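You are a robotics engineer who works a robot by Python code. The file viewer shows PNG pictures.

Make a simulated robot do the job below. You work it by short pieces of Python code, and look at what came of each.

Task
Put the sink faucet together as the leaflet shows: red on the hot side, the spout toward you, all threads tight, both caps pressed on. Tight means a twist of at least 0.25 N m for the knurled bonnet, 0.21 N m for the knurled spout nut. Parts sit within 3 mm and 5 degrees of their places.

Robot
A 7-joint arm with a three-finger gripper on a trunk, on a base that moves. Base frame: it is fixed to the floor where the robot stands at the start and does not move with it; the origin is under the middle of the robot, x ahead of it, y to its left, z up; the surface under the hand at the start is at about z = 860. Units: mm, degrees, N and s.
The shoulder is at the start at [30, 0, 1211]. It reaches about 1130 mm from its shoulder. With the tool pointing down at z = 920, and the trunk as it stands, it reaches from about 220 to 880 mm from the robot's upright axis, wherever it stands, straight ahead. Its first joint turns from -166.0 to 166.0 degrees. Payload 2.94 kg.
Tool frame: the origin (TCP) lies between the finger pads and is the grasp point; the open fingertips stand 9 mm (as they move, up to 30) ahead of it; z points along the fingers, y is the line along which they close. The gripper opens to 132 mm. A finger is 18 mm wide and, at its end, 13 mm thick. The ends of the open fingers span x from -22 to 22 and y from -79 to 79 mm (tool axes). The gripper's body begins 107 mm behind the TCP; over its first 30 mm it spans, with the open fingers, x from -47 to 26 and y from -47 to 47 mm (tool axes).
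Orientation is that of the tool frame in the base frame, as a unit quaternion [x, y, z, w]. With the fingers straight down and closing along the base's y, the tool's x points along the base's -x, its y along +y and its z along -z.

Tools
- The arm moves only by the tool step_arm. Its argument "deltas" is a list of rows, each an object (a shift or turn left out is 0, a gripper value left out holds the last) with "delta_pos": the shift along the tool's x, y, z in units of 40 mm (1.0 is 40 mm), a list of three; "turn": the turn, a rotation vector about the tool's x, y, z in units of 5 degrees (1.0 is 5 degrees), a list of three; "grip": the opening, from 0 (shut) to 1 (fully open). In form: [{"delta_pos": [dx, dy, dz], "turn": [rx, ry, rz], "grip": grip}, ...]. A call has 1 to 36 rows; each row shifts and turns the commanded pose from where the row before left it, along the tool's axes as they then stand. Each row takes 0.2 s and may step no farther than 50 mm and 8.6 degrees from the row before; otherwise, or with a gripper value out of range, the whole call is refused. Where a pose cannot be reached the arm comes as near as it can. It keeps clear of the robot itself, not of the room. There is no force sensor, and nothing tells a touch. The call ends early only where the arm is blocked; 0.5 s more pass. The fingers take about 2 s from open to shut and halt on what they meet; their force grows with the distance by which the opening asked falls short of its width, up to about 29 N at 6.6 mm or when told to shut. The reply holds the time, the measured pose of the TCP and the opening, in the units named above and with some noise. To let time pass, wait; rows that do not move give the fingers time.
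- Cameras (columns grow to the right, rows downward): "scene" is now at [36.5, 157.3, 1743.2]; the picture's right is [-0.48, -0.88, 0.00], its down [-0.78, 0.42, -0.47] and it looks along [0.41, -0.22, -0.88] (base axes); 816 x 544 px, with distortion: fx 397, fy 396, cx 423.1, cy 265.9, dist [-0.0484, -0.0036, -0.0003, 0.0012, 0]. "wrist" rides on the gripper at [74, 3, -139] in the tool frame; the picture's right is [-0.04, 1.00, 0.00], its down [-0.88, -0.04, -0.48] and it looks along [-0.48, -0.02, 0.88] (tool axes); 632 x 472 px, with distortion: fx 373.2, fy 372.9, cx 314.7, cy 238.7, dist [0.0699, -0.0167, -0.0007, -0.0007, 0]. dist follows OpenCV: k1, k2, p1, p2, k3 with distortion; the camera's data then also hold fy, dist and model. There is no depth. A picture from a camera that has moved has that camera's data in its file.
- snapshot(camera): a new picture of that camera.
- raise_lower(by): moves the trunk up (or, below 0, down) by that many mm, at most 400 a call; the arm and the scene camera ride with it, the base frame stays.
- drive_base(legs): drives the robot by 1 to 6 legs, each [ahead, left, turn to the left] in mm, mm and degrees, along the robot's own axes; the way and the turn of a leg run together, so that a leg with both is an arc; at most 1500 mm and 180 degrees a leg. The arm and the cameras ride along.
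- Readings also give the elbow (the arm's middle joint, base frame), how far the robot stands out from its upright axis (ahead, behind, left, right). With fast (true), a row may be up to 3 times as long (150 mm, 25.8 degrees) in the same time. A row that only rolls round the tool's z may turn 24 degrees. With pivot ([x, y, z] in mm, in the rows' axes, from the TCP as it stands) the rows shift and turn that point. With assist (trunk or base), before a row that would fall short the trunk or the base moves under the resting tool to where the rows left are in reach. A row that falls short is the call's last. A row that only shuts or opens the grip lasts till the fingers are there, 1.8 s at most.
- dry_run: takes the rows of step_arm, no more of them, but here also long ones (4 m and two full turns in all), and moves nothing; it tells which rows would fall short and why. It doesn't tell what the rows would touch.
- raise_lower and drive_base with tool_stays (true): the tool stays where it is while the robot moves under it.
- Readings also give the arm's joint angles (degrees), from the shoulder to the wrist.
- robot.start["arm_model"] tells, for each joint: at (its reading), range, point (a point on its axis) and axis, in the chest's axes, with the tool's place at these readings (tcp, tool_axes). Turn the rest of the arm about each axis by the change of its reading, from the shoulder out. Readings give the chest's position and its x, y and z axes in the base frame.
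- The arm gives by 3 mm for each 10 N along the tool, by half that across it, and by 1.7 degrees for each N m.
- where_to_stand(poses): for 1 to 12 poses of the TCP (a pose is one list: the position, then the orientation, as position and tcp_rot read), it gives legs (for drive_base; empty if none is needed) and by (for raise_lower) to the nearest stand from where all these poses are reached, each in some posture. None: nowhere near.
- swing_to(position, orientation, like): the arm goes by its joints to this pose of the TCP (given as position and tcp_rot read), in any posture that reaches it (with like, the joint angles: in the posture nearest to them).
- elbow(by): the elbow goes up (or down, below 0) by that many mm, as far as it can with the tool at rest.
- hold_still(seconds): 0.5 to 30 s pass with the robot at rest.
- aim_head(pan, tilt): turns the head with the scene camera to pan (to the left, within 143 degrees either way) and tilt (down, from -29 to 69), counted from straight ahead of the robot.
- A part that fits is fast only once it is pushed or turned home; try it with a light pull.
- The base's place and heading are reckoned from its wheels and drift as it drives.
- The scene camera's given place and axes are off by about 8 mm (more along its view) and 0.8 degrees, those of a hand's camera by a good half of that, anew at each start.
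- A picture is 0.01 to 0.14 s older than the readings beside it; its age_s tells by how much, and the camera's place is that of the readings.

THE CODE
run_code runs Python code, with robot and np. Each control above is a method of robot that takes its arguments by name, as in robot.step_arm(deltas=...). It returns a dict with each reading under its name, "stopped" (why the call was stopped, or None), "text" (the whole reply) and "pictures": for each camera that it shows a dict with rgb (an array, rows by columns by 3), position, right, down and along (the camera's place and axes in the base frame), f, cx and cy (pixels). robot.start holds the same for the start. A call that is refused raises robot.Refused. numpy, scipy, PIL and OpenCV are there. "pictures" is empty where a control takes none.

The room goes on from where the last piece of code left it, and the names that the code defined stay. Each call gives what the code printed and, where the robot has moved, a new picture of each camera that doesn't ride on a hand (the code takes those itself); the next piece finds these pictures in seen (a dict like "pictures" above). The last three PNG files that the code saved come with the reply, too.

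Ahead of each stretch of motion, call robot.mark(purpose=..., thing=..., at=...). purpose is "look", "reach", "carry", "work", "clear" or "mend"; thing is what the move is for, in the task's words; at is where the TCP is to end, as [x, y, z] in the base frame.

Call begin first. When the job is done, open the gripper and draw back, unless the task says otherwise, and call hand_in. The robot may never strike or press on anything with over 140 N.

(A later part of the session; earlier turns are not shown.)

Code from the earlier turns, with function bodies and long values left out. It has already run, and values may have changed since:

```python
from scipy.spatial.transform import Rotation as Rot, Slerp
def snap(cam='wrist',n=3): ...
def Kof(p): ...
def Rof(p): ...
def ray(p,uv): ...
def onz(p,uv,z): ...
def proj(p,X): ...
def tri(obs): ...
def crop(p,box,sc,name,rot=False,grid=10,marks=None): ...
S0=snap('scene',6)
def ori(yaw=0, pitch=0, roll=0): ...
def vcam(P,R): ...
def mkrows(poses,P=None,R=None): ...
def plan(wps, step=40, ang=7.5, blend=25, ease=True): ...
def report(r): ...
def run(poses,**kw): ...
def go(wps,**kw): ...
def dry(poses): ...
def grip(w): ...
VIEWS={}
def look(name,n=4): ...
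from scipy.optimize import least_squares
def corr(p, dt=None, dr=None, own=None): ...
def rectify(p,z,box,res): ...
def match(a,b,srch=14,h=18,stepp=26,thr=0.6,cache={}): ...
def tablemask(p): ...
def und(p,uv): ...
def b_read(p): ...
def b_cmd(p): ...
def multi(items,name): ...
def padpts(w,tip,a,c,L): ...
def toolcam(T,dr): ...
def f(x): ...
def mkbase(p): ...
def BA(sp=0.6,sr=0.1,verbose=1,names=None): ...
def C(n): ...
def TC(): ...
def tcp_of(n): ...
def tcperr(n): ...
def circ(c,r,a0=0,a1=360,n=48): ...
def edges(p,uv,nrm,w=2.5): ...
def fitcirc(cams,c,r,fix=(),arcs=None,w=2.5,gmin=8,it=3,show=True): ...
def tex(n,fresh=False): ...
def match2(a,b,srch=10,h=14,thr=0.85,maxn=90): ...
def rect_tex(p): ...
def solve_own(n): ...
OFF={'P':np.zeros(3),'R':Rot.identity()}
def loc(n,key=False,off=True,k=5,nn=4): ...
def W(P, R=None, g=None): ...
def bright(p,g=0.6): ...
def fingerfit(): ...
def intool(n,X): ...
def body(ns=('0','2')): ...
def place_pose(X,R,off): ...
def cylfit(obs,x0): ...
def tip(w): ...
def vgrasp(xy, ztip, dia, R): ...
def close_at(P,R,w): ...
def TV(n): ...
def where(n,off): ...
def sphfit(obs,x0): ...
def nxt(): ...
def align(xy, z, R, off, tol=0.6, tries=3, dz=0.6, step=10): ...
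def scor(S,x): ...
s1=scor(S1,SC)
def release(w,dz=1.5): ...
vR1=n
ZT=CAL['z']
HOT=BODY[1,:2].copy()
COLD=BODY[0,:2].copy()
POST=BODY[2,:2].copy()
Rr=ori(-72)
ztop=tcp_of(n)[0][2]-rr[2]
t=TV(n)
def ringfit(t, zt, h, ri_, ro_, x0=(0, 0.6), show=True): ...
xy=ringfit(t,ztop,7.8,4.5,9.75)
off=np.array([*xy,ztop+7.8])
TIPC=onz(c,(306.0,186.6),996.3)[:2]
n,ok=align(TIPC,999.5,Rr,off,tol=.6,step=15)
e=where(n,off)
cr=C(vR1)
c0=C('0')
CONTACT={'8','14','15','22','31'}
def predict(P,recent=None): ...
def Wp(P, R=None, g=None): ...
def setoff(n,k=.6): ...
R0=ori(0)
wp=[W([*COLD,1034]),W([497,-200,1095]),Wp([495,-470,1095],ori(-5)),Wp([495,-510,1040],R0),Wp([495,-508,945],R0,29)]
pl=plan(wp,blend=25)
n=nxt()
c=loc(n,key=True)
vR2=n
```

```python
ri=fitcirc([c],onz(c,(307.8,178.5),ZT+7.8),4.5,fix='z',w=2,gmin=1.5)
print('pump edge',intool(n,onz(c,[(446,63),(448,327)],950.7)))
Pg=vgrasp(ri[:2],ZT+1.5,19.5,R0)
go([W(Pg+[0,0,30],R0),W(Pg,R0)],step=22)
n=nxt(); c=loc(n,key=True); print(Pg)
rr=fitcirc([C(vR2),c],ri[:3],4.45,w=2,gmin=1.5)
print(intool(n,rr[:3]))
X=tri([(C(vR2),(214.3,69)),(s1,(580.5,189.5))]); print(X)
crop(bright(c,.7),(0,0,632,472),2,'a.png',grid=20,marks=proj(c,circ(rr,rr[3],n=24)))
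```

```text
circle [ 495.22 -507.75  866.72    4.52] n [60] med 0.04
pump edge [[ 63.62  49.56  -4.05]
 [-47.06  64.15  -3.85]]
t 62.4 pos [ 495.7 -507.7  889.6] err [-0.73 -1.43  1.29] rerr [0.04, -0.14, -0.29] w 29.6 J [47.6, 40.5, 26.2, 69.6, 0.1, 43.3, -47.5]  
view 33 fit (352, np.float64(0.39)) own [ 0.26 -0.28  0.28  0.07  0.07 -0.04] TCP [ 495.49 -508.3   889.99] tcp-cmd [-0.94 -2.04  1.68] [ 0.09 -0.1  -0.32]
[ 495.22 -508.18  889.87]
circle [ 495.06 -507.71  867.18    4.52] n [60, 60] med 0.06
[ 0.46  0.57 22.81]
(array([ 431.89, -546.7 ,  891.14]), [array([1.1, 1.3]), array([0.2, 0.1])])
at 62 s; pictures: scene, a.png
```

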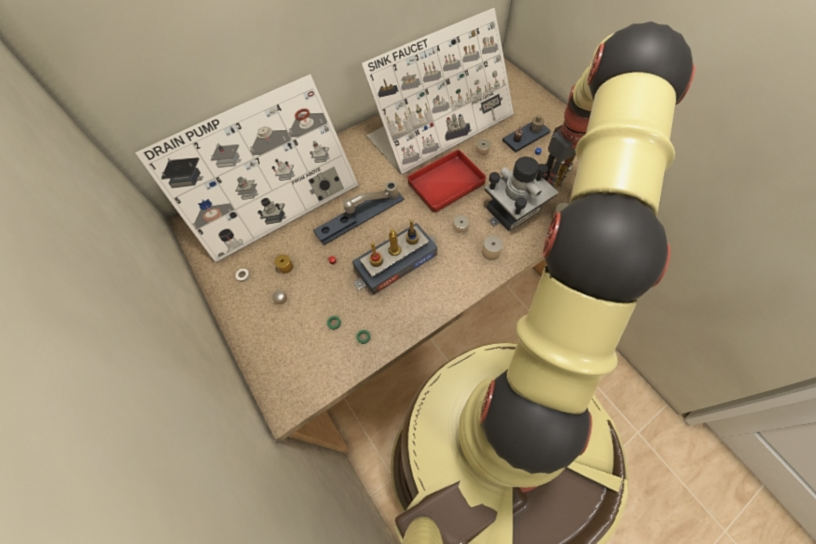

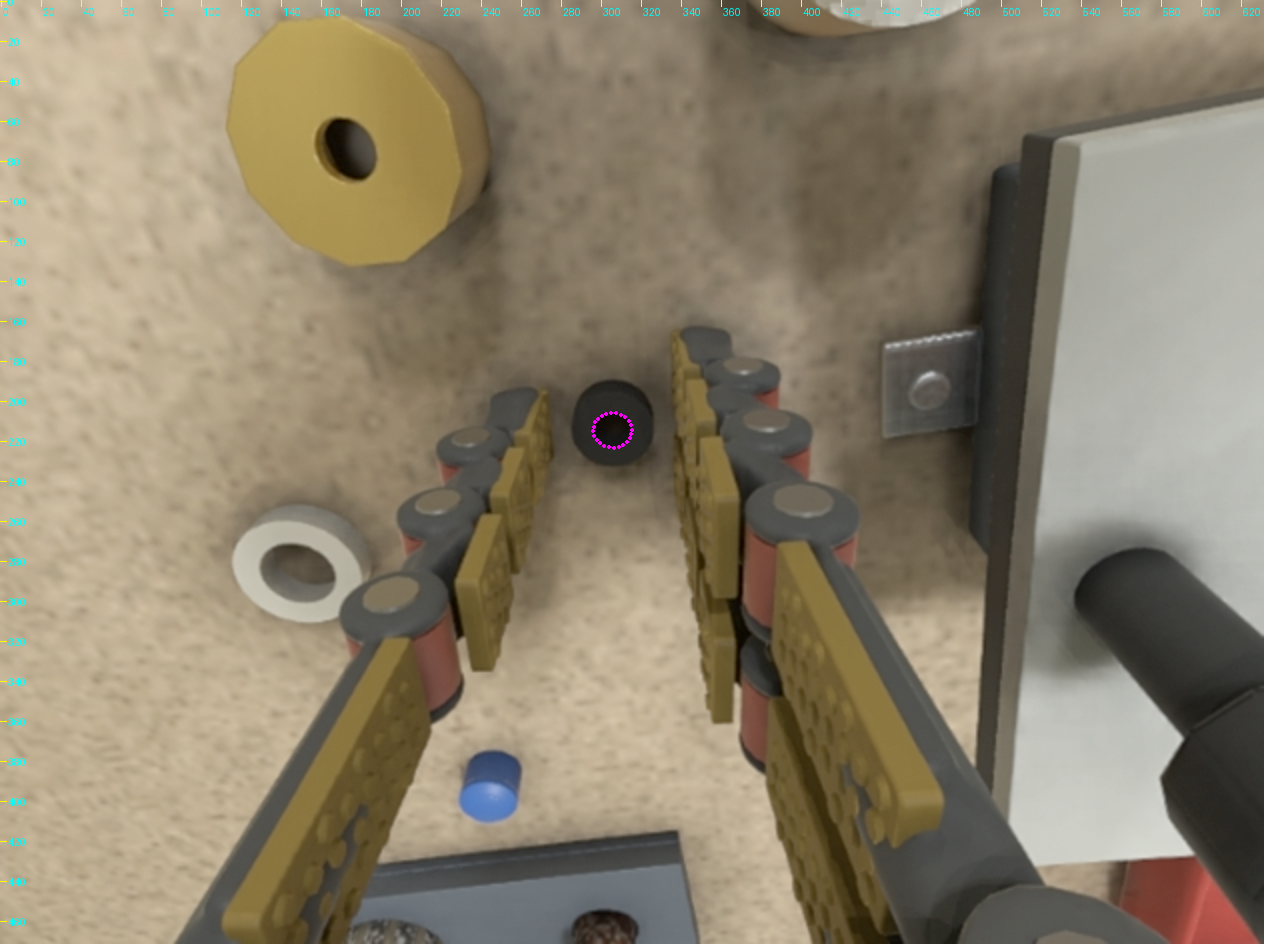

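```python
grip(14.5)
n=nxt(); loc(n); ztop=tcp_of(n)[0][2]-(ZT+7.9); print('ztop',ztop); ng=n
robot.mark(purpose='carry',thing='black packing ring',at=[*HOT,975])
off=np.array([0,.9,ztop+7.8])
P=tcp_of(n)[0]
go([W(P+[0,-4,120]),W([495,-505,1095]),W([495,-250,1097],ori(-35)),Wp(place_pose([*HOT,996.4+39],Rr,off),Rr)],blend=40)
n=nxt(); c=loc(n,key=True); t=TV(n)
xy=ringfit(t,ztop,7.8,4.5,9.75); off=np.array([*xy,ztop+7.8]); print(off)
crop(bright(c,.6),(270,140,345,250),10,'a.png',marks=np.r_[proj(t,circ([*xy,ztop],4.5,n=24)),proj(c,circ([*HOT,996.4],3,n=16))])
```

```text
t 63.9 pos [ 495.3 -506.4  888.4] err [-1.13 -0.13  0.09] rerr [0.15, -0.03, -0.06] w 18.0 J [47.6, 40.6, 26.2, 69.6, 0.1, 43.5, -47.7]  
view 34 fit (312, np.float64(0.39)) own [ 0.55 -0.77  0.56  0.12  0.02 -0.03] TCP [ 495.2  -507.71  889.76] tcp-cmd [-1.24 -1.44  1.45] [ 0.24  0.04 -0.05]
ztop 22.93310198278425
t 68.5 pos [ 483.5   27.2 1065.5] err [-3.07  0.38  0.79] rerr [0.09, -0.07, 0.23] w 18.0 J [-3.2, -2.2, 31.6, 107.6, 0.2, 42.7, 74.9]  
view 35 fit (348, np.float64(0.27)) own [ 0.36 -0.24 -0.21 -0.04 -0.05  0.01] TCP [ 483.72   26.58 1065.84] tcp-cmd [-2.85 -0.23  1.13] [ 0.08 -0.14  0.25]
circle [ 0.04 -0.19 30.73  9.75] n [16] med 0.15
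circle [-0.19  0.56 22.93  9.75] n [18] med 0.09
circle [-0.1   0.6  22.93  4.5 ] n [20] med 0.09
circle [-0.41  0.67 30.73  4.5 ] n [20] med 0.09
[-0.17  0.41 30.73]
at 69 s; pictures: scene, a.png
```

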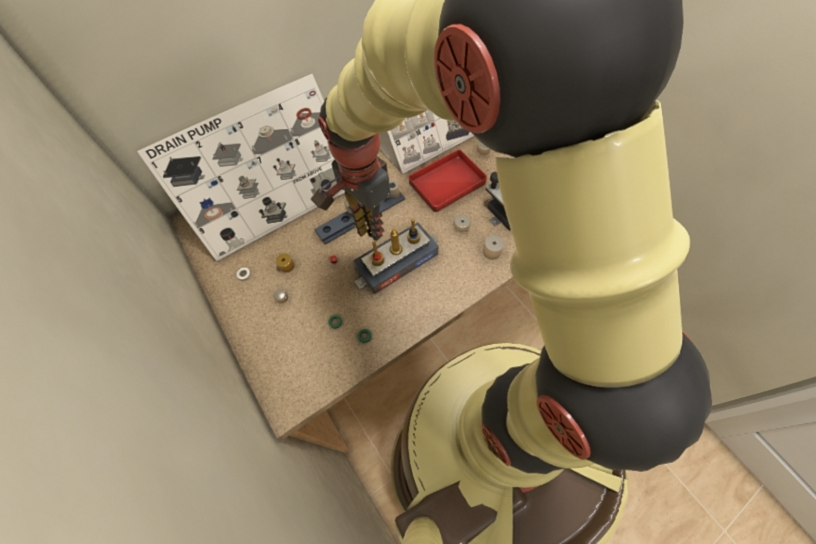

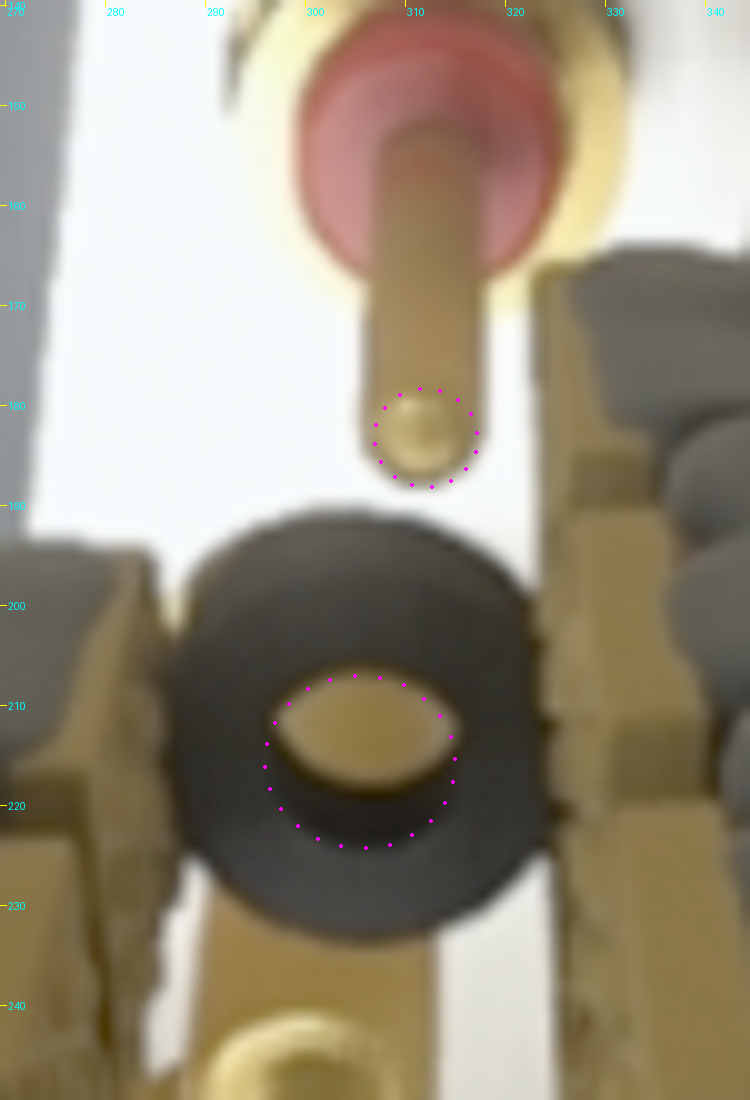

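```python
off=np.array([-.25,.63,ztop+7.8])
TIPH=onz(c,(311.8,183.0),996.3)[:2]; print(TIPH,HOT)
def setoff(n,k=.8):
    e,r=tcperr(n); OFF['P']=k*e+(1-k)*predict(VIEWS[n]['Pc']); OFF['R']=Rot.from_rotvec(r*.3,degrees=True)
setoff(n,.6)
n,ok=align(TIPH,1000,Rr,off,tol=1.1,step=15,tries=2)
assert ok
go([W(place_pose([*TIPH,997],Rr,off),Rr),W(place_pose([*TIPH,988],Rr,off),Rr)],step=5,blend=.3)
n=nxt(); c=loc(n,off=False); e=where(n,off); print('end',e,e[:2]-TIPH)
crop(bright(c,.6),(270,150,345,250),7,'a.png')
```

```text
[486.88  26.71] [487.1   26.59]
t 70.4 pos [ 488.    26.4 1031.1] err [-0.26 -0.67  1.59] rerr [0.02, -0.04, -0.11] w 18.0 J [-3.2, 0.5, 33.8, 107.1, 0.1, 38.4, 75.4]  
view 36 fit (338, np.float64(0.27)) own [-0.87  0.37 -0.93  0.05 -0.06 -0.04] TCP [ 486.99   26.55 1030.35] tcp-cmd [-1.28 -0.52  0.84] [ 0.05 -0.1  -0.16]
   end [487.7   26.52 999.62] miss [ 0.81 -0.19]
t 71.4 pos [ 487.9   25.9 1018.3] err [ 0.53 -1.37  0.52] rerr [0.02, -0.03, -0.23] w 18.0 J [-3.1, 1.4, 34.5, 106.9, 0.1, 37.1, 75.3]  
view 37 fit (341, np.float64(0.26)) own [-0.07  0.38 -0.17  0.01 -0.05 -0.03] TCP [ 487.63   25.88 1018.54] tcp-cmd [ 0.26 -1.4   0.76] [ 0.01 -0.06 -0.28]
end [488.33  25.83 987.81] [ 1.44 -0.88]
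at 71 s; pictures: scene, a.png
```

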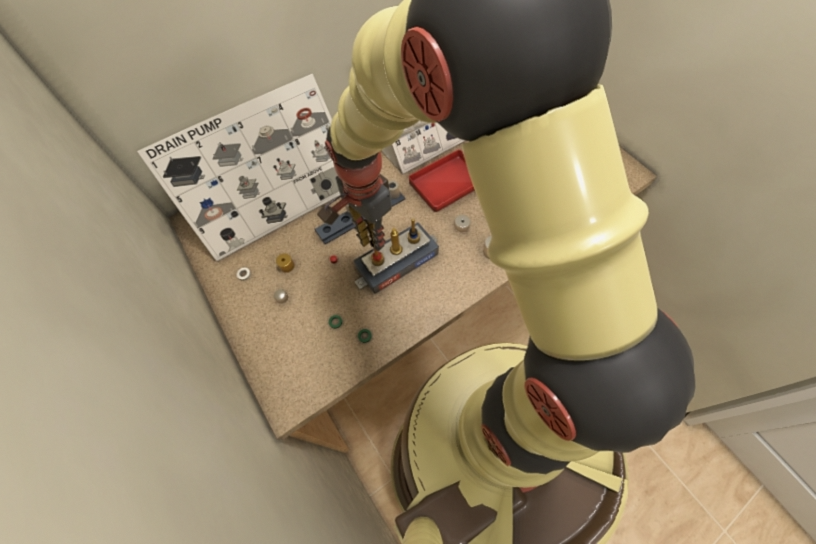

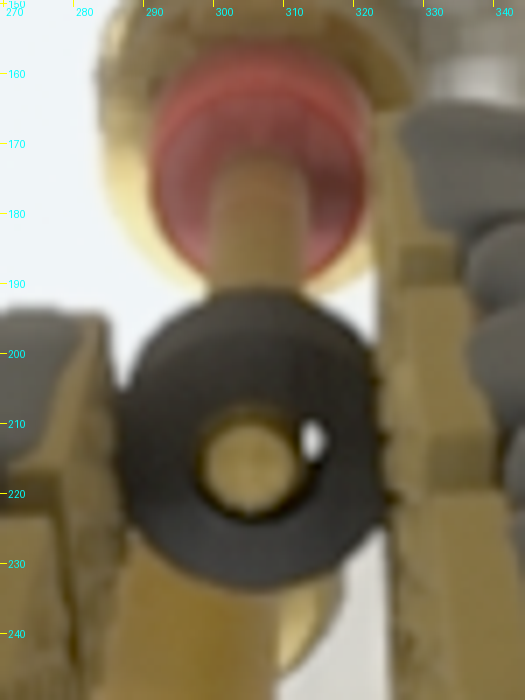

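```python
setoff(n,.6)
go([W(place_pose([*HOT,942.9],Rr,off),Rr)],step=18)
n=nxt(); c=loc(n,off=False); e=where(n,off); print('end',e,e[:2]-HOT); CONTACT.add(n); cset=c
assert abs(e[2]-942.6)<1.2
robot.mark(purpose='clear',thing='black packing ring',at=[*HOT,1035])
release(30,dz=0)
c0,c2,c3=C('0'),C('2'),C('3')
B1=tri([(c0,(597,203)),(c2,(570.7,240.5)),(c3,(289.5,431.8))]); print(B1); B1=B1[0]
cR,cR2=C(vR2),C('33')
B2=fitcirc([cR,cR2],[431.9,-546.7,891],4.6,w=3); print(B2)
robot.mark(purpose='reach',thing='knurled bonnet',at=[*B1[:2],900])
wp=[W([*HOT,1034]),W([505,60,1036]),Wp([B1[0],B1[1],965],ori(-30),56)]
go(wp,blend=10)
n=nxt(); c=loc(n,key=True); vB1=n
crop(bright(c,.8),(0,0,632,472),2.4,'a.png',grid=20)
crop(bright(cset,.6),(260,150,355,300),5,'b.png')
```

```text
t 72.6 pos [487.2  28.4 973.8] err [0.73 0.67 1.16] rerr [0.0, -0.02, -0.26] w 18.0 J [-3.2, 5.3, 37.2, 106.1, 0.1, 31.1, 75.5]  
view 38 fit (369, np.float64(0.26)) own [-0.25 -1.43 -0.13  0.01  0.04 -0.07] TCP [487.21  26.58 973.84] tcp-cmd [ 0.74 -1.15  1.21] [-0.02 -0.01 -0.34]
end [487.88  26.52 943.11] [ 0.78 -0.08]
t 73.8 pos [487.   28.2 973.8] err [0.53 0.47 1.16] rerr [-0.02, 0.14, -0.01] w 29.8 J [-3.3, 5.4, 37.2, 106.1, -0.1, 31.2, 75.3]  
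(array([613.36, 222.82, 890.55]), [array([-0.1,  0.1]), array([ 0.2, -0.1]), array([-0., -0.])])
circle [ 431.51 -547.43  890.48    4.91] n [60, 58] med 0.11
[ 431.51 -547.43  890.48    4.91]
t 76.3 pos [615.1 221.4 964.3] err [ 1.9  -2.18  1.74] rerr [-0.36, -0.02, -0.02] w 55.6 J [-20.8, 25.9, 29.5, 81.5, -0.3, 42.7, 51.2]  
view 39 fit (421, np.float64(0.27)) own [ 0.48  0.11  0.56  0.11  0.06 -0.05] TCP [614.9  221.74 964.67] tcp-cmd [ 1.69 -1.84  2.11] [-0.21 -0.05 -0.11]
at 76 s; pictures: scene, a.png, b.png
```

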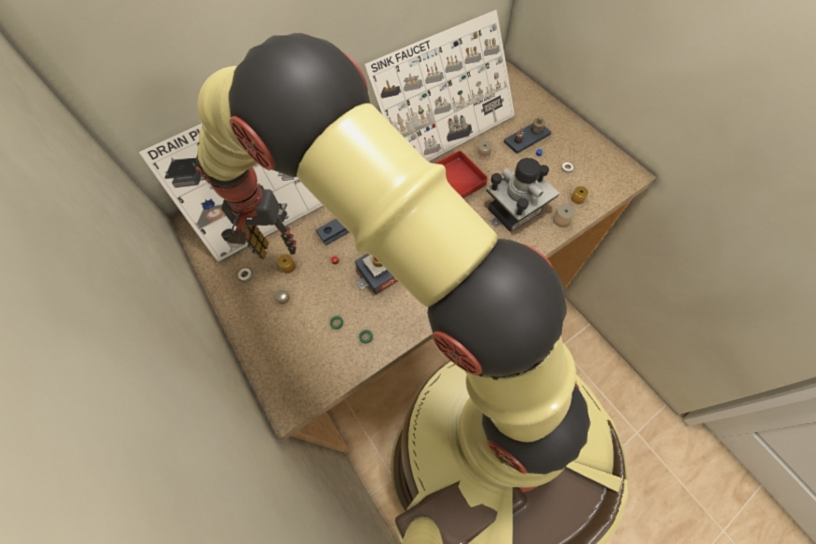

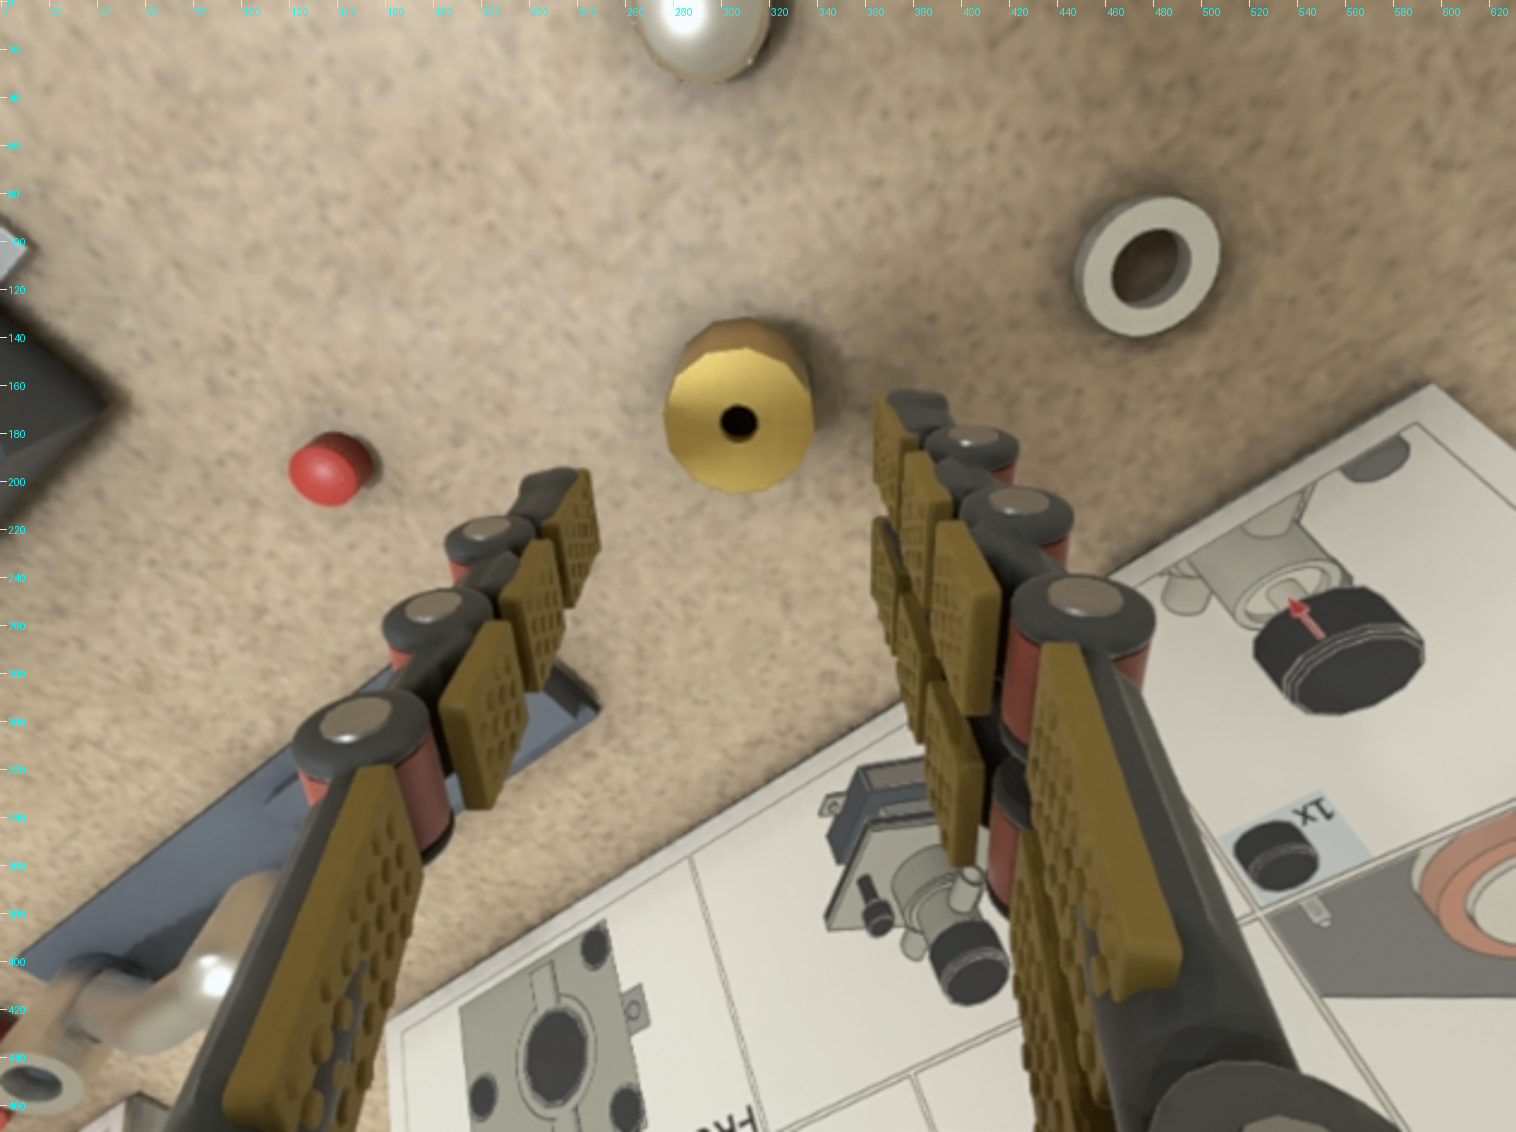

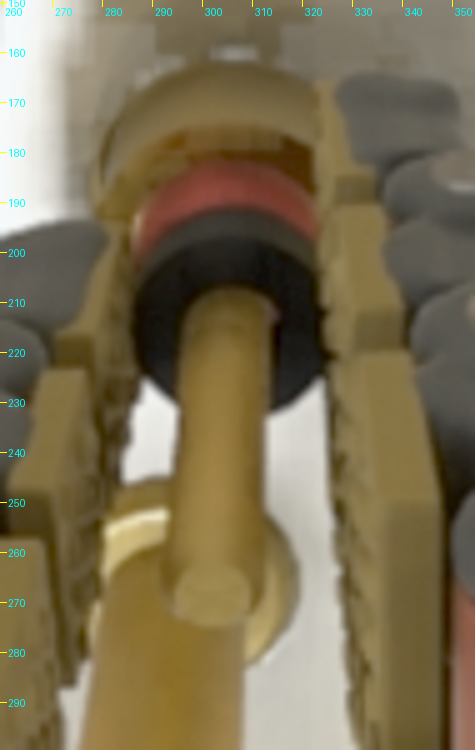

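```python
def polyfit(cams,c,ap,ang,N=12,fix='z',skip=None,w=2.5,show=True):
    # regular polygon rim: centre, apothem, direction of one flat's normal
    x=np.r_[c,ap,ang].astype(float); free=[i for i,k in enumerate('xyzra') if k not in fix]
    for it in range(3):
        obs=[]
        for p in cams:
            A=[];T=[];I=[]
            for i in range(N):
                a=np.radians(x[4]+360/N*i); nn=np.array([np.cos(a),np.sin(a),0]); tt=np.array([-nn[1],nn[0],0])
                if skip and skip((np.degrees(a)+180)%360-180): continue
                for s_ in (-.6,-.3,0,.3,.6): A.append(x[:3]+nn*x[3]+tt*s_*x[3]*np.tan(np.pi/N)); T.append(tt*.05); I.append(i)
            A=np.array(A);T=np.array(T);I=np.array(I); uv=proj(p,A); tg=proj(p,A+T)-uv; nr=np.c_[tg[:,1],-tg[:,0]]; nr/=np.linalg.norm(nr,axis=1)[:,None]
            e,g=edges(p,uv,nr,w if it==0 else 1.5); ok=g>3; obs.append((p,ray(p,e[ok]),I[ok]))
        def f(y):
            z=x.copy(); z[free]=y; o=[]
            for p,d,I in obs:
                tt=(z[2]-p['position'][2])/d[:,2]; P=p['position']+d*tt[:,None]; a=np.radians(z[4]+360/N*I)
                o.append(((P[:,0]-z[0])*np.cos(a)+(P[:,1]-z[1])*np.sin(a)-z[3])/tt*373)
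            return np.concatenate(o)
        s=least_squares(f,x[free],loss='cauchy',f_scale=.3); x[free]=s.x
    cost=np.mean(np.log1p((s.fun/.3)**2))
    if show: print('poly',x,'med',np.median(abs(s.fun)).round(2))
    return x,cost
def polybest(cams,c,ap,N=12,**kw):
    rs=[polyfit(cams,c,ap,a,N=N,show=False,**kw) for a in np.arange(0,360/N,360/N/5)]; x,cst=min(rs,key=lambda r:r[1]); x[4]%=360/N; print('poly',x,round(cst,2)); return x
def polypts(x,N=12):
    a=np.radians(x[4]+360/N*(np.arange(N)+.5)); r=x[3]/np.cos(np.pi/N); return np.c_[x[0]+r*np.cos(a),x[1]+r*np.sin(a),np.full(N,x[2])]
h=fitcirc([c],[613.4,222.8,890.5],4.9,fix='z',w=2)
pb1=polybest([c],h[:3],17.5)
pb2=polybest([cR,cR2],B2[:3],17.5,fix='')
# finger joints: discs in planes x=const of the tool
t=TV(vB1); print(VIEWS[vB1]['width'])
multi([(bright(c),(265,120,350,215),7,proj(c,polypts(pb1))),(bright(t),(355,155,495,345),6)],'a.png')
crop(bright(t),(110,185,260,370),7,'b.png')
```

```text
circle [613.73 222.61 890.5    4.76] n [60] med 0.09
poly [613.89 222.52 890.5   18.27   4.69] 0.32
poly [ 431.49 -547.24  891.05   18.18    3.43] 0.3
55.6
at 76 s; pictures: a.png, b.png
```

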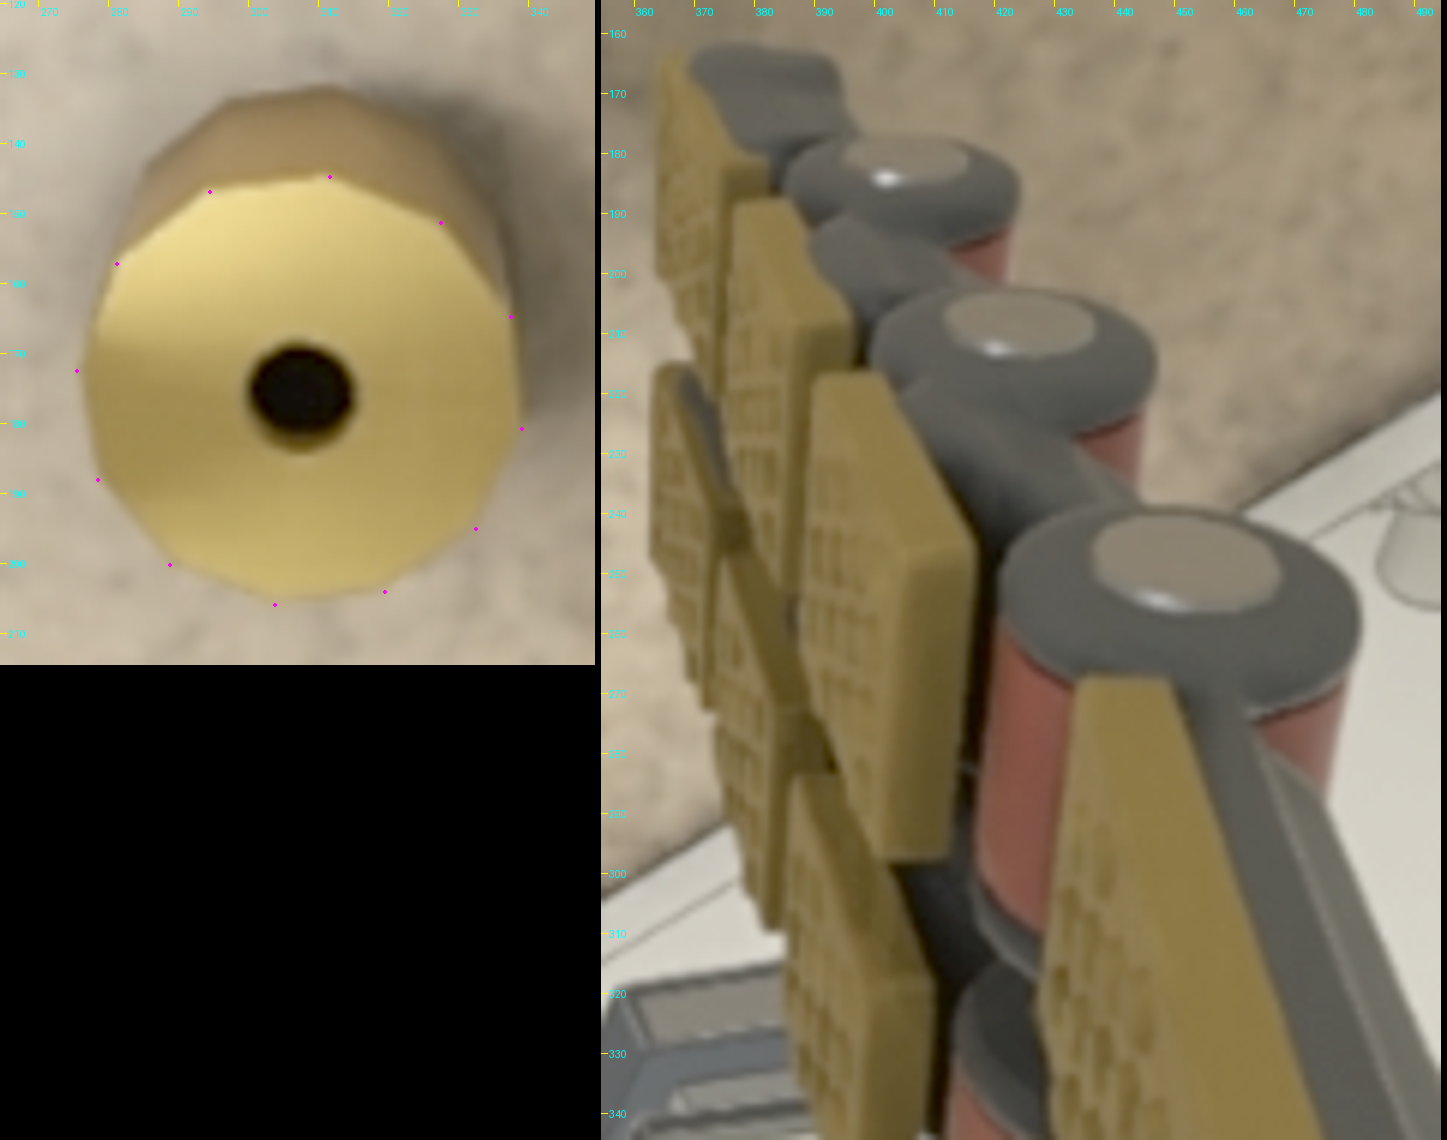

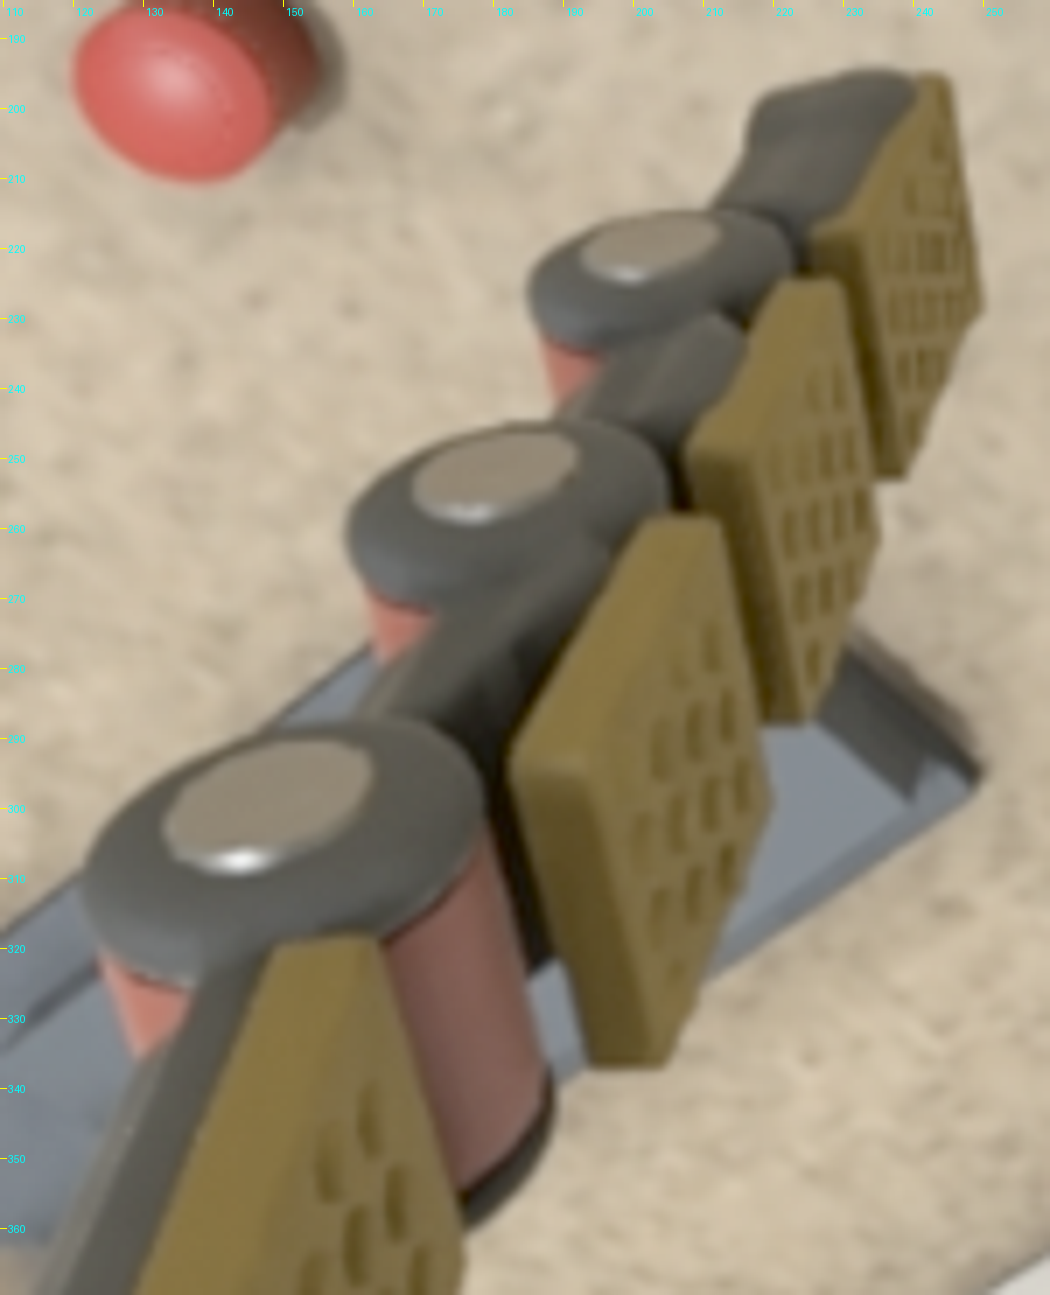

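```python
t=TC(); w0=55.6
for nm,a,b,ra,rb in [('j1',(202.5,219.7),(405.3,181.3),(185,226),(424.5,186)),('j2',(180.3,252.7),(424.3,208.3),(159,260),(447.3,215)),('j3',(148,299),(452,248.5),(121.5,311),(481.5,258))]:
    s=least_squares(lambda x: np.r_[proj(t,[x[0],-x[1],x[2]])-a,proj(t,[x[0]+13.05,x[1],x[2]])-b],[10,38,0]); 
    s2=least_squares(lambda x: np.r_[proj(t,[x[0],-x[1],x[2]])-ra,proj(t,[x[0]+13.05,x[1],x[2]])-rb],[10,38,0])
    print(nm,'cap x',s.x[0].round(1),'y from pad',(s.x[1]-w0/2).round(1),'from tip',(tip(w0)-s.x[2]).round(1),s.fun.round(1),'| rim x',s2.x[0].round(1),'y',(s2.x[1]-w0/2).round(1),(tip(w0)-s2.x[2]).round(1),s2.fun.round(1))
c2,c7=C('2'),C('7')
print('post',cylfit([(c2,(277.5,160)),(c2,(303.7,160)),(c7,(281.5,240)),(c7,(324,240)),(C('8'),(276,280)),(C('8'),(326.5,260))],[*POST,8.7]))
mk=np.concatenate([circ([*POST,z],r,n=24) for z,r in ((1000.2,4.4),(987,5.5),(985,8.3),(921,13.8))])
crop(bright(C('8')),(250,170,360,380),6,'a.png',marks=proj(C('8'),mk))
crop(bright(C('0')),(385,95,445,150),12,'b.png',marks=proj(C('0'),mk))
```

```text
j1 cap x 8.8 y from pad 13.8 from tip 26.3 [-0.1 -0.2 -0.1  0.2] | rim x 7.0 y 21.0 27.8 [-0.3 -0.3 -0.2  0.3]
j2 cap x 9.0 y from pad 14.3 from tip 53.4 [-0.4 -0.5 -0.3  0.5] | rim x 6.8 y 21.8 54.4 [-0.1 -0.1 -0.1  0.1]
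j3 cap x 8.6 y from pad 15.3 from tip 79.3 [-0.2 -0.2 -0.2  0.2] | rim x 6.7 y 22.3 81.7 [-0.5 -0.6 -0.4  0.6]
post (array([493.13, -24.53,   9.01]), array([ 0.13,  0.16, -0.11, -0.13, -0.05, -0.  ]))
at 76 s; pictures: a.png, b.png
```

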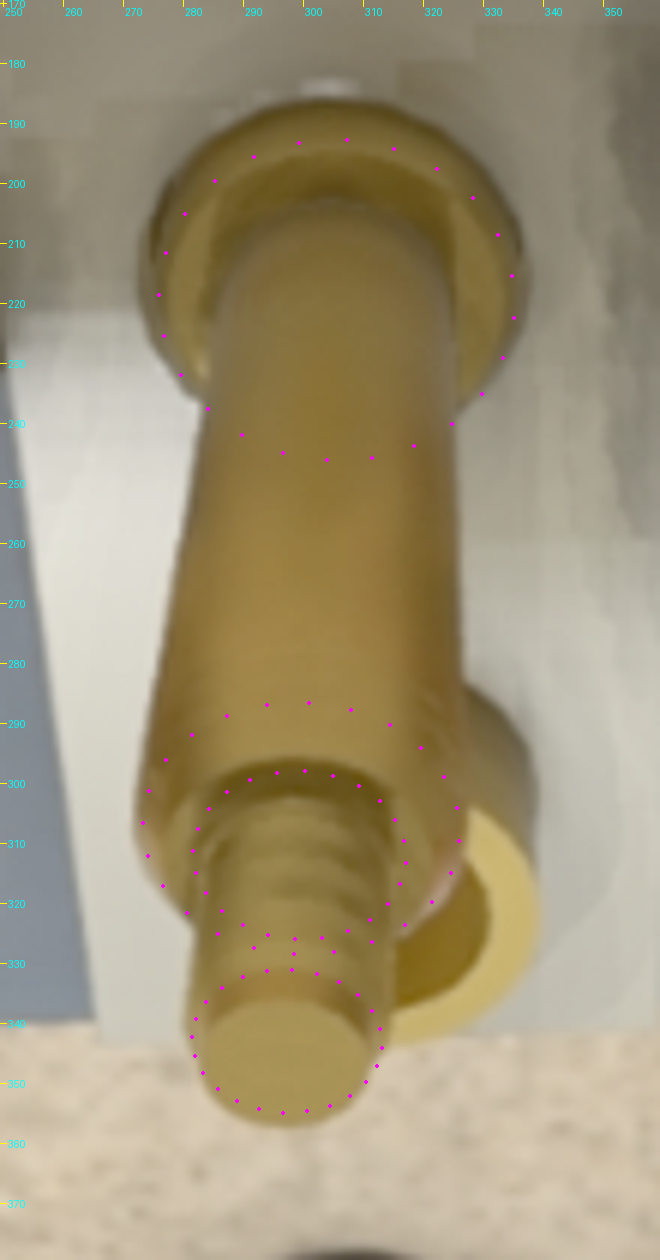

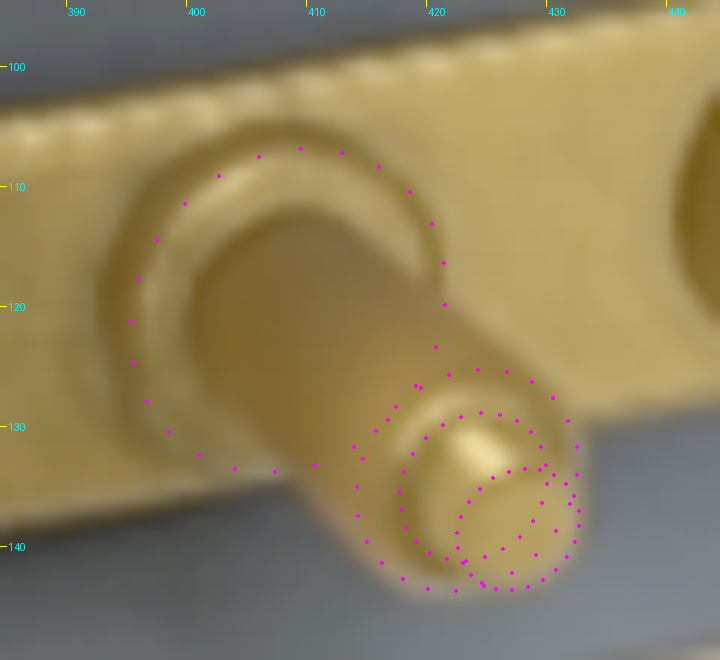

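```python
Rg=ori(pb1[4]-30)
Pg=np.array([613.8,222.55,891-13+tip(36)])
setoff(vB1)
go([W(Pg+[0,0,35],Rg,48),W(Pg,Rg)],step=22)
n=nxt(); c=loc(n,key=True)
h=fitcirc([C(vB1),c],[613.8,222.55,891],4.8,w=2); print(intool(n,h[:3]))
close_at([*h[:2],Pg[2]],Rg,27)
n=nxt(); c=loc(n); ng=n; ztop=tcp_of(n)[0][2]-891.0; t=TV(n)
hp=polybest([t],[0,0,ztop],18.2,skip=lambda a: 50<abs(a)<130); hh=fitcirc([t],[0,0,ztop],4.8,fix='z',w=2.5)
crop(bright(t),(240,150,370,280),7,'a.png',marks=proj(t,np.r_[polypts(hp),circ(hh,hh[3],n=16)]))
```

```text
t 77.5 pos [611.3 222.9 908.2] err [-0.97 -1.37  1.89] rerr [0.18, 0.05, -0.27] w 47.5 J [-20.8, 30.2, 31.6, 80.1, 0.3, 37.8, 46.0]  
view 40 fit (404, np.float64(0.3)) own [ 1.27  0.12 -0.35 -0.05  0.02  0.01] TCP [612.67 223.4  907.3 ] tcp-cmd [ 0.4  -0.87  1.  ] [ 0.1   0.09 -0.17]
circle [613.53 222.79 891.26   4.79] n [60, 60] med 0.09
[-1.08 -0.21 16.04]
t 78.5 pos [613.7 222.4 907.9] err [ 0.69 -1.29  0.63] rerr [0.17, 0.11, -0.29] w 36.1 J [-20.7, 30.1, 31.5, 80.1, 0.3, 38.0, 46.0]  
view 41 fit (436, np.float64(0.32)) own [ 0.42 -0.46  0.16 -0.01  0.01  0.02] TCP [613.52 222.19 908.89] tcp-cmd [ 0.51 -1.5   1.63] [ 0.14  0.15 -0.19]
poly [ 0.12  0.02 17.89 18.22 28.85] 0.19
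circle [ 0.12  0.18 17.89  4.82] n [60] med 0.06
at 79 s; pictures: scene, a.png
```

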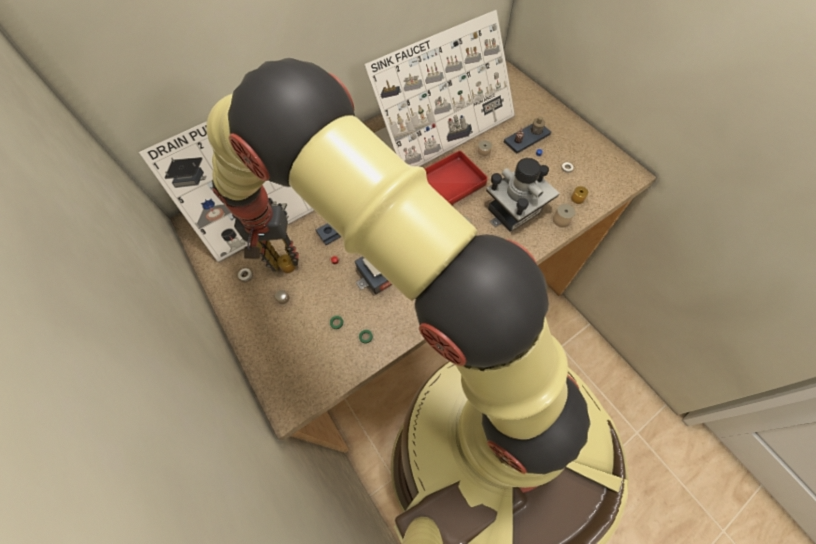

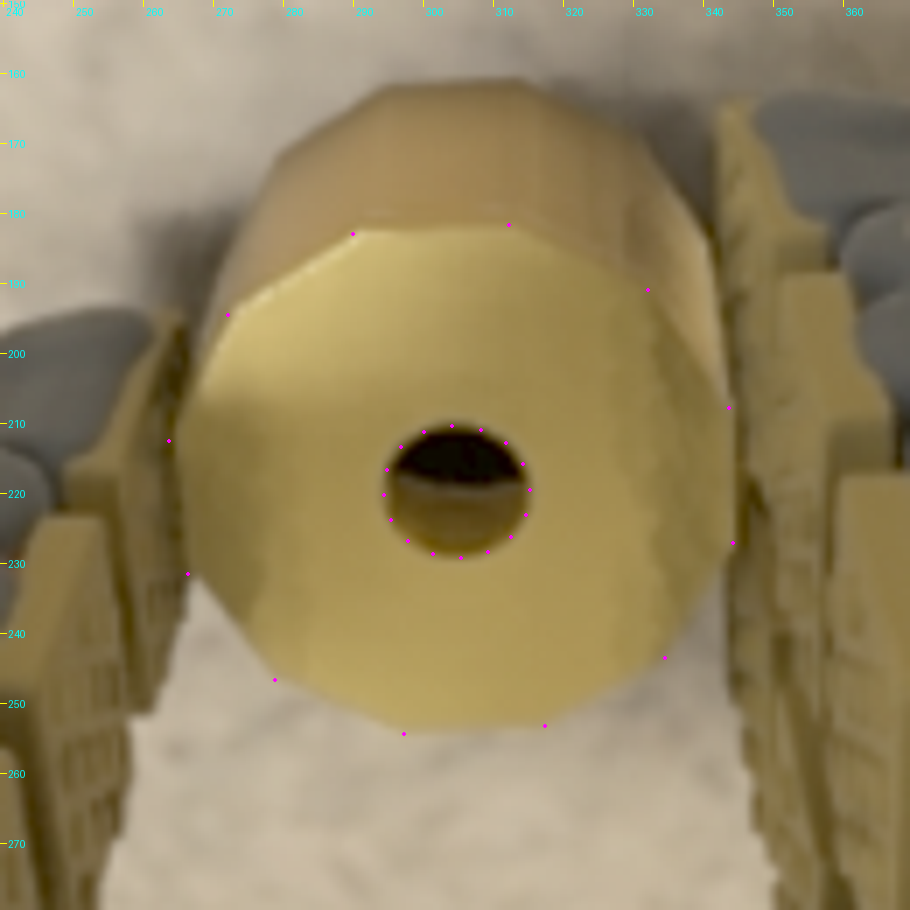

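```python
off=np.array([.12,.12,ztop])   # centre of the bonnet's top face
robot.mark(purpose='carry',thing='knurled bonnet',at=[*HOT,982])
Y0=145.; Rs=ori(Y0)
P=tcp_of(ng)[0]
wp=[W(P+[0,0,35],ori(-22)),W([560,140,1035],ori(55)),Wp(place_pose([*HOT,1045],Rs,off)+[8,12,0],ori(135)),Wp(place_pose([*HOT,1040],Rs,off),Rs),Wp(place_pose([*HOT,1012],Rs,off),Rs)]
pl=plan(wp,ang=8.3,blend=12); dry(pl); run(pl)
n=nxt(); c=loc(n,key=True); t=TV(n)
hh=fitcirc([t],[0,0,ztop],4.8,fix='z',w=2.5); print(where(n,off),HOT)
crop(bright(c,.8),(0,0,632,472),2.4,'a.png',grid=20,marks=proj(c,np.r_[circ([*HOT,933],14.55,n=24),circ([*POST,1000.3],4.4,n=16),circ([*COLD,996.3],3,n=16)]))
```

```text
every row is in reach
t 83.6 pos [ 488.1   26.9 1030.5] err [ 0.46 -0.5   1.91] rerr [-0.07, 0.14, -0.28] w 36.1 J [-3.2, 0.8, 34.3, 106.7, -0.1, 38.0, -141.6]  
view 42 fit (405, np.float64(0.3)) own [ 1.23  0.33 -0.76  0.05 -0.05  0.04] TCP [ 489.05   26.5  1029.67] tcp-cmd [ 1.42 -0.9   1.08] [-0.03 -0.   -0.15]
circle [ 1.95  0.4  17.89  4.76] n [60] med 0.09
[ 489.08   26.32 1011.78] [487.1   26.59]
at 84 s; pictures: scene, a.png
```

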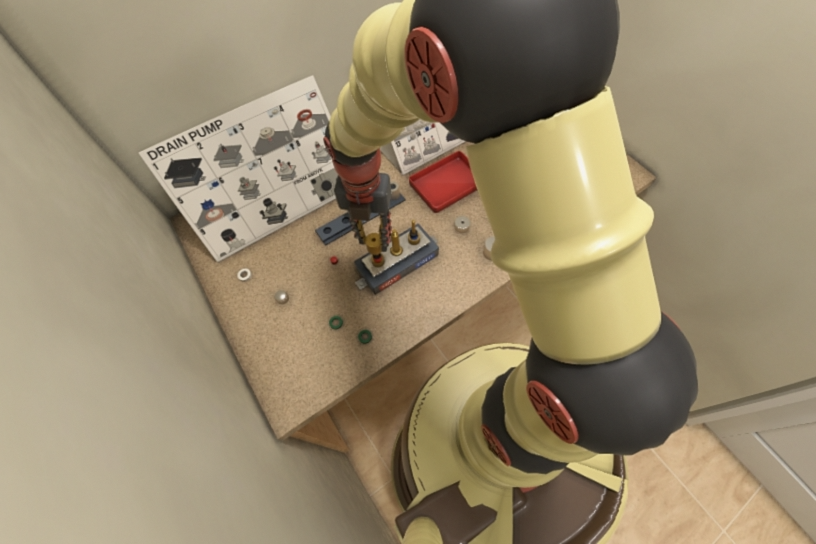

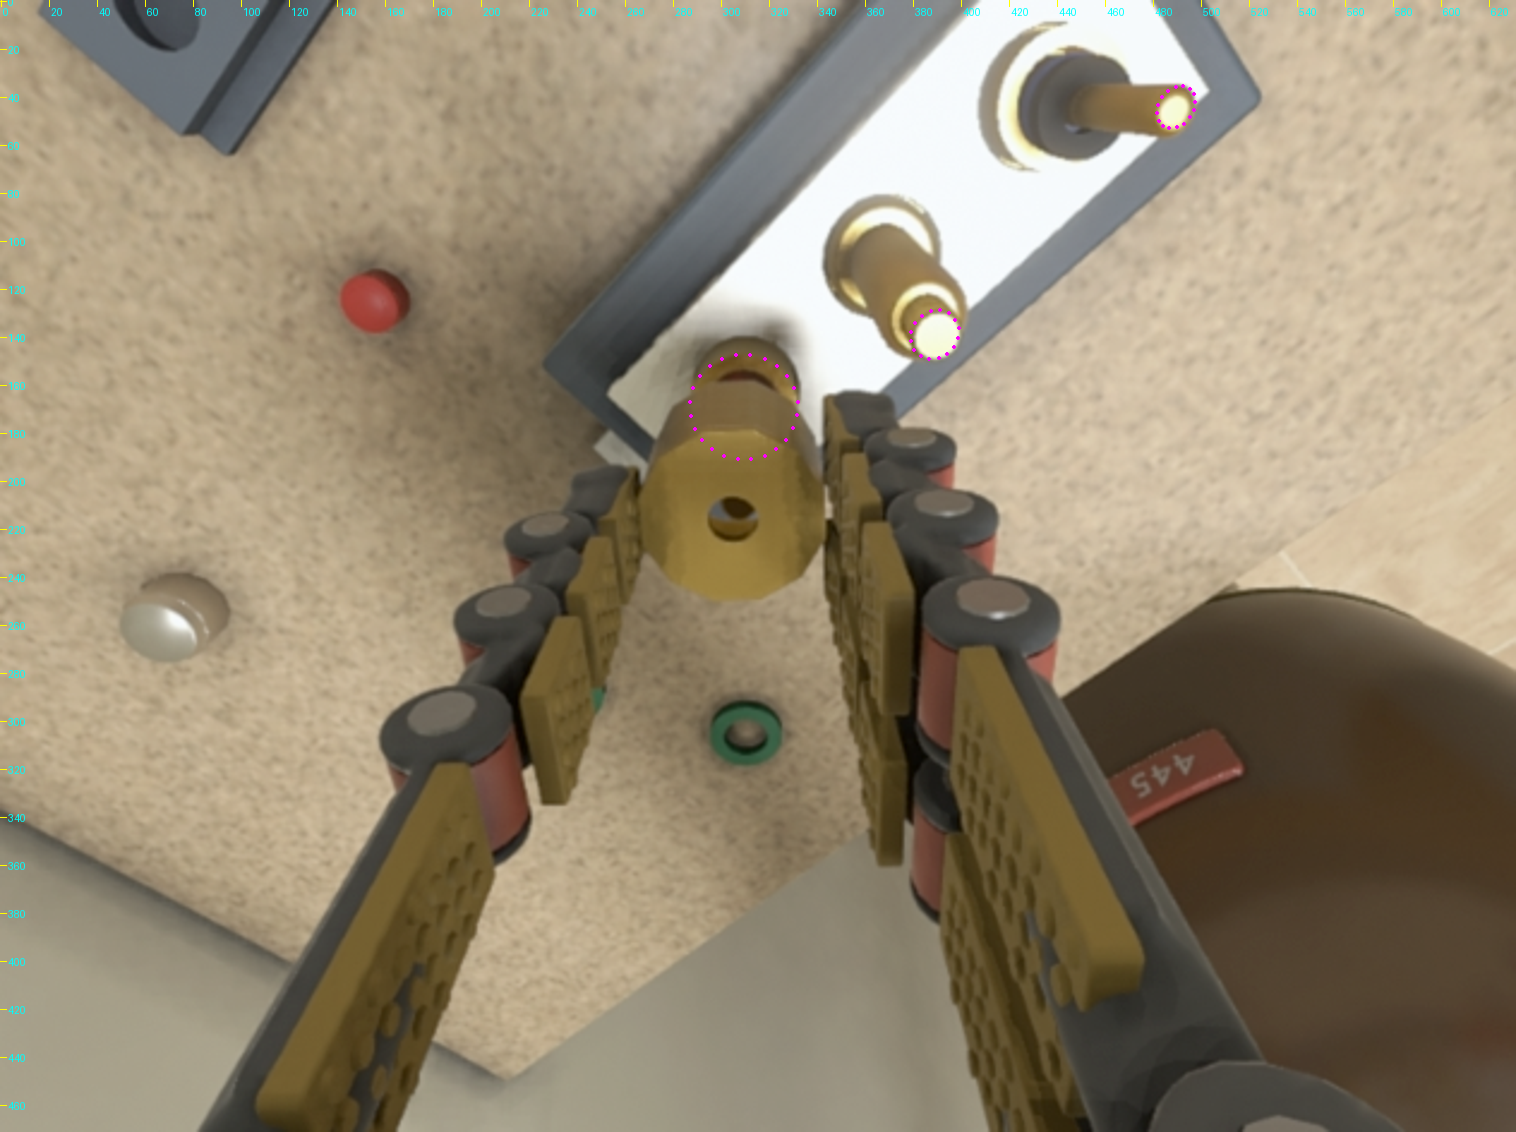

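```python
hp2=polybest([t],[1.5,0.3,ztop],18.2,skip=lambda a: 50<abs(a)<130)
mk=np.r_[polypts(hp),polypts(hp+[0,0,32,0,0])]
multi([(bright(TV(ng)),(250,145,360,265),7,proj(t,mk)),(bright(t),(250,145,360,265),7,proj(t,mk))],'a.png')
```

```text
poly [ 1.91  0.42 17.89 17.76 29.85] 0.27
at 84 s; pictures: a.png
```

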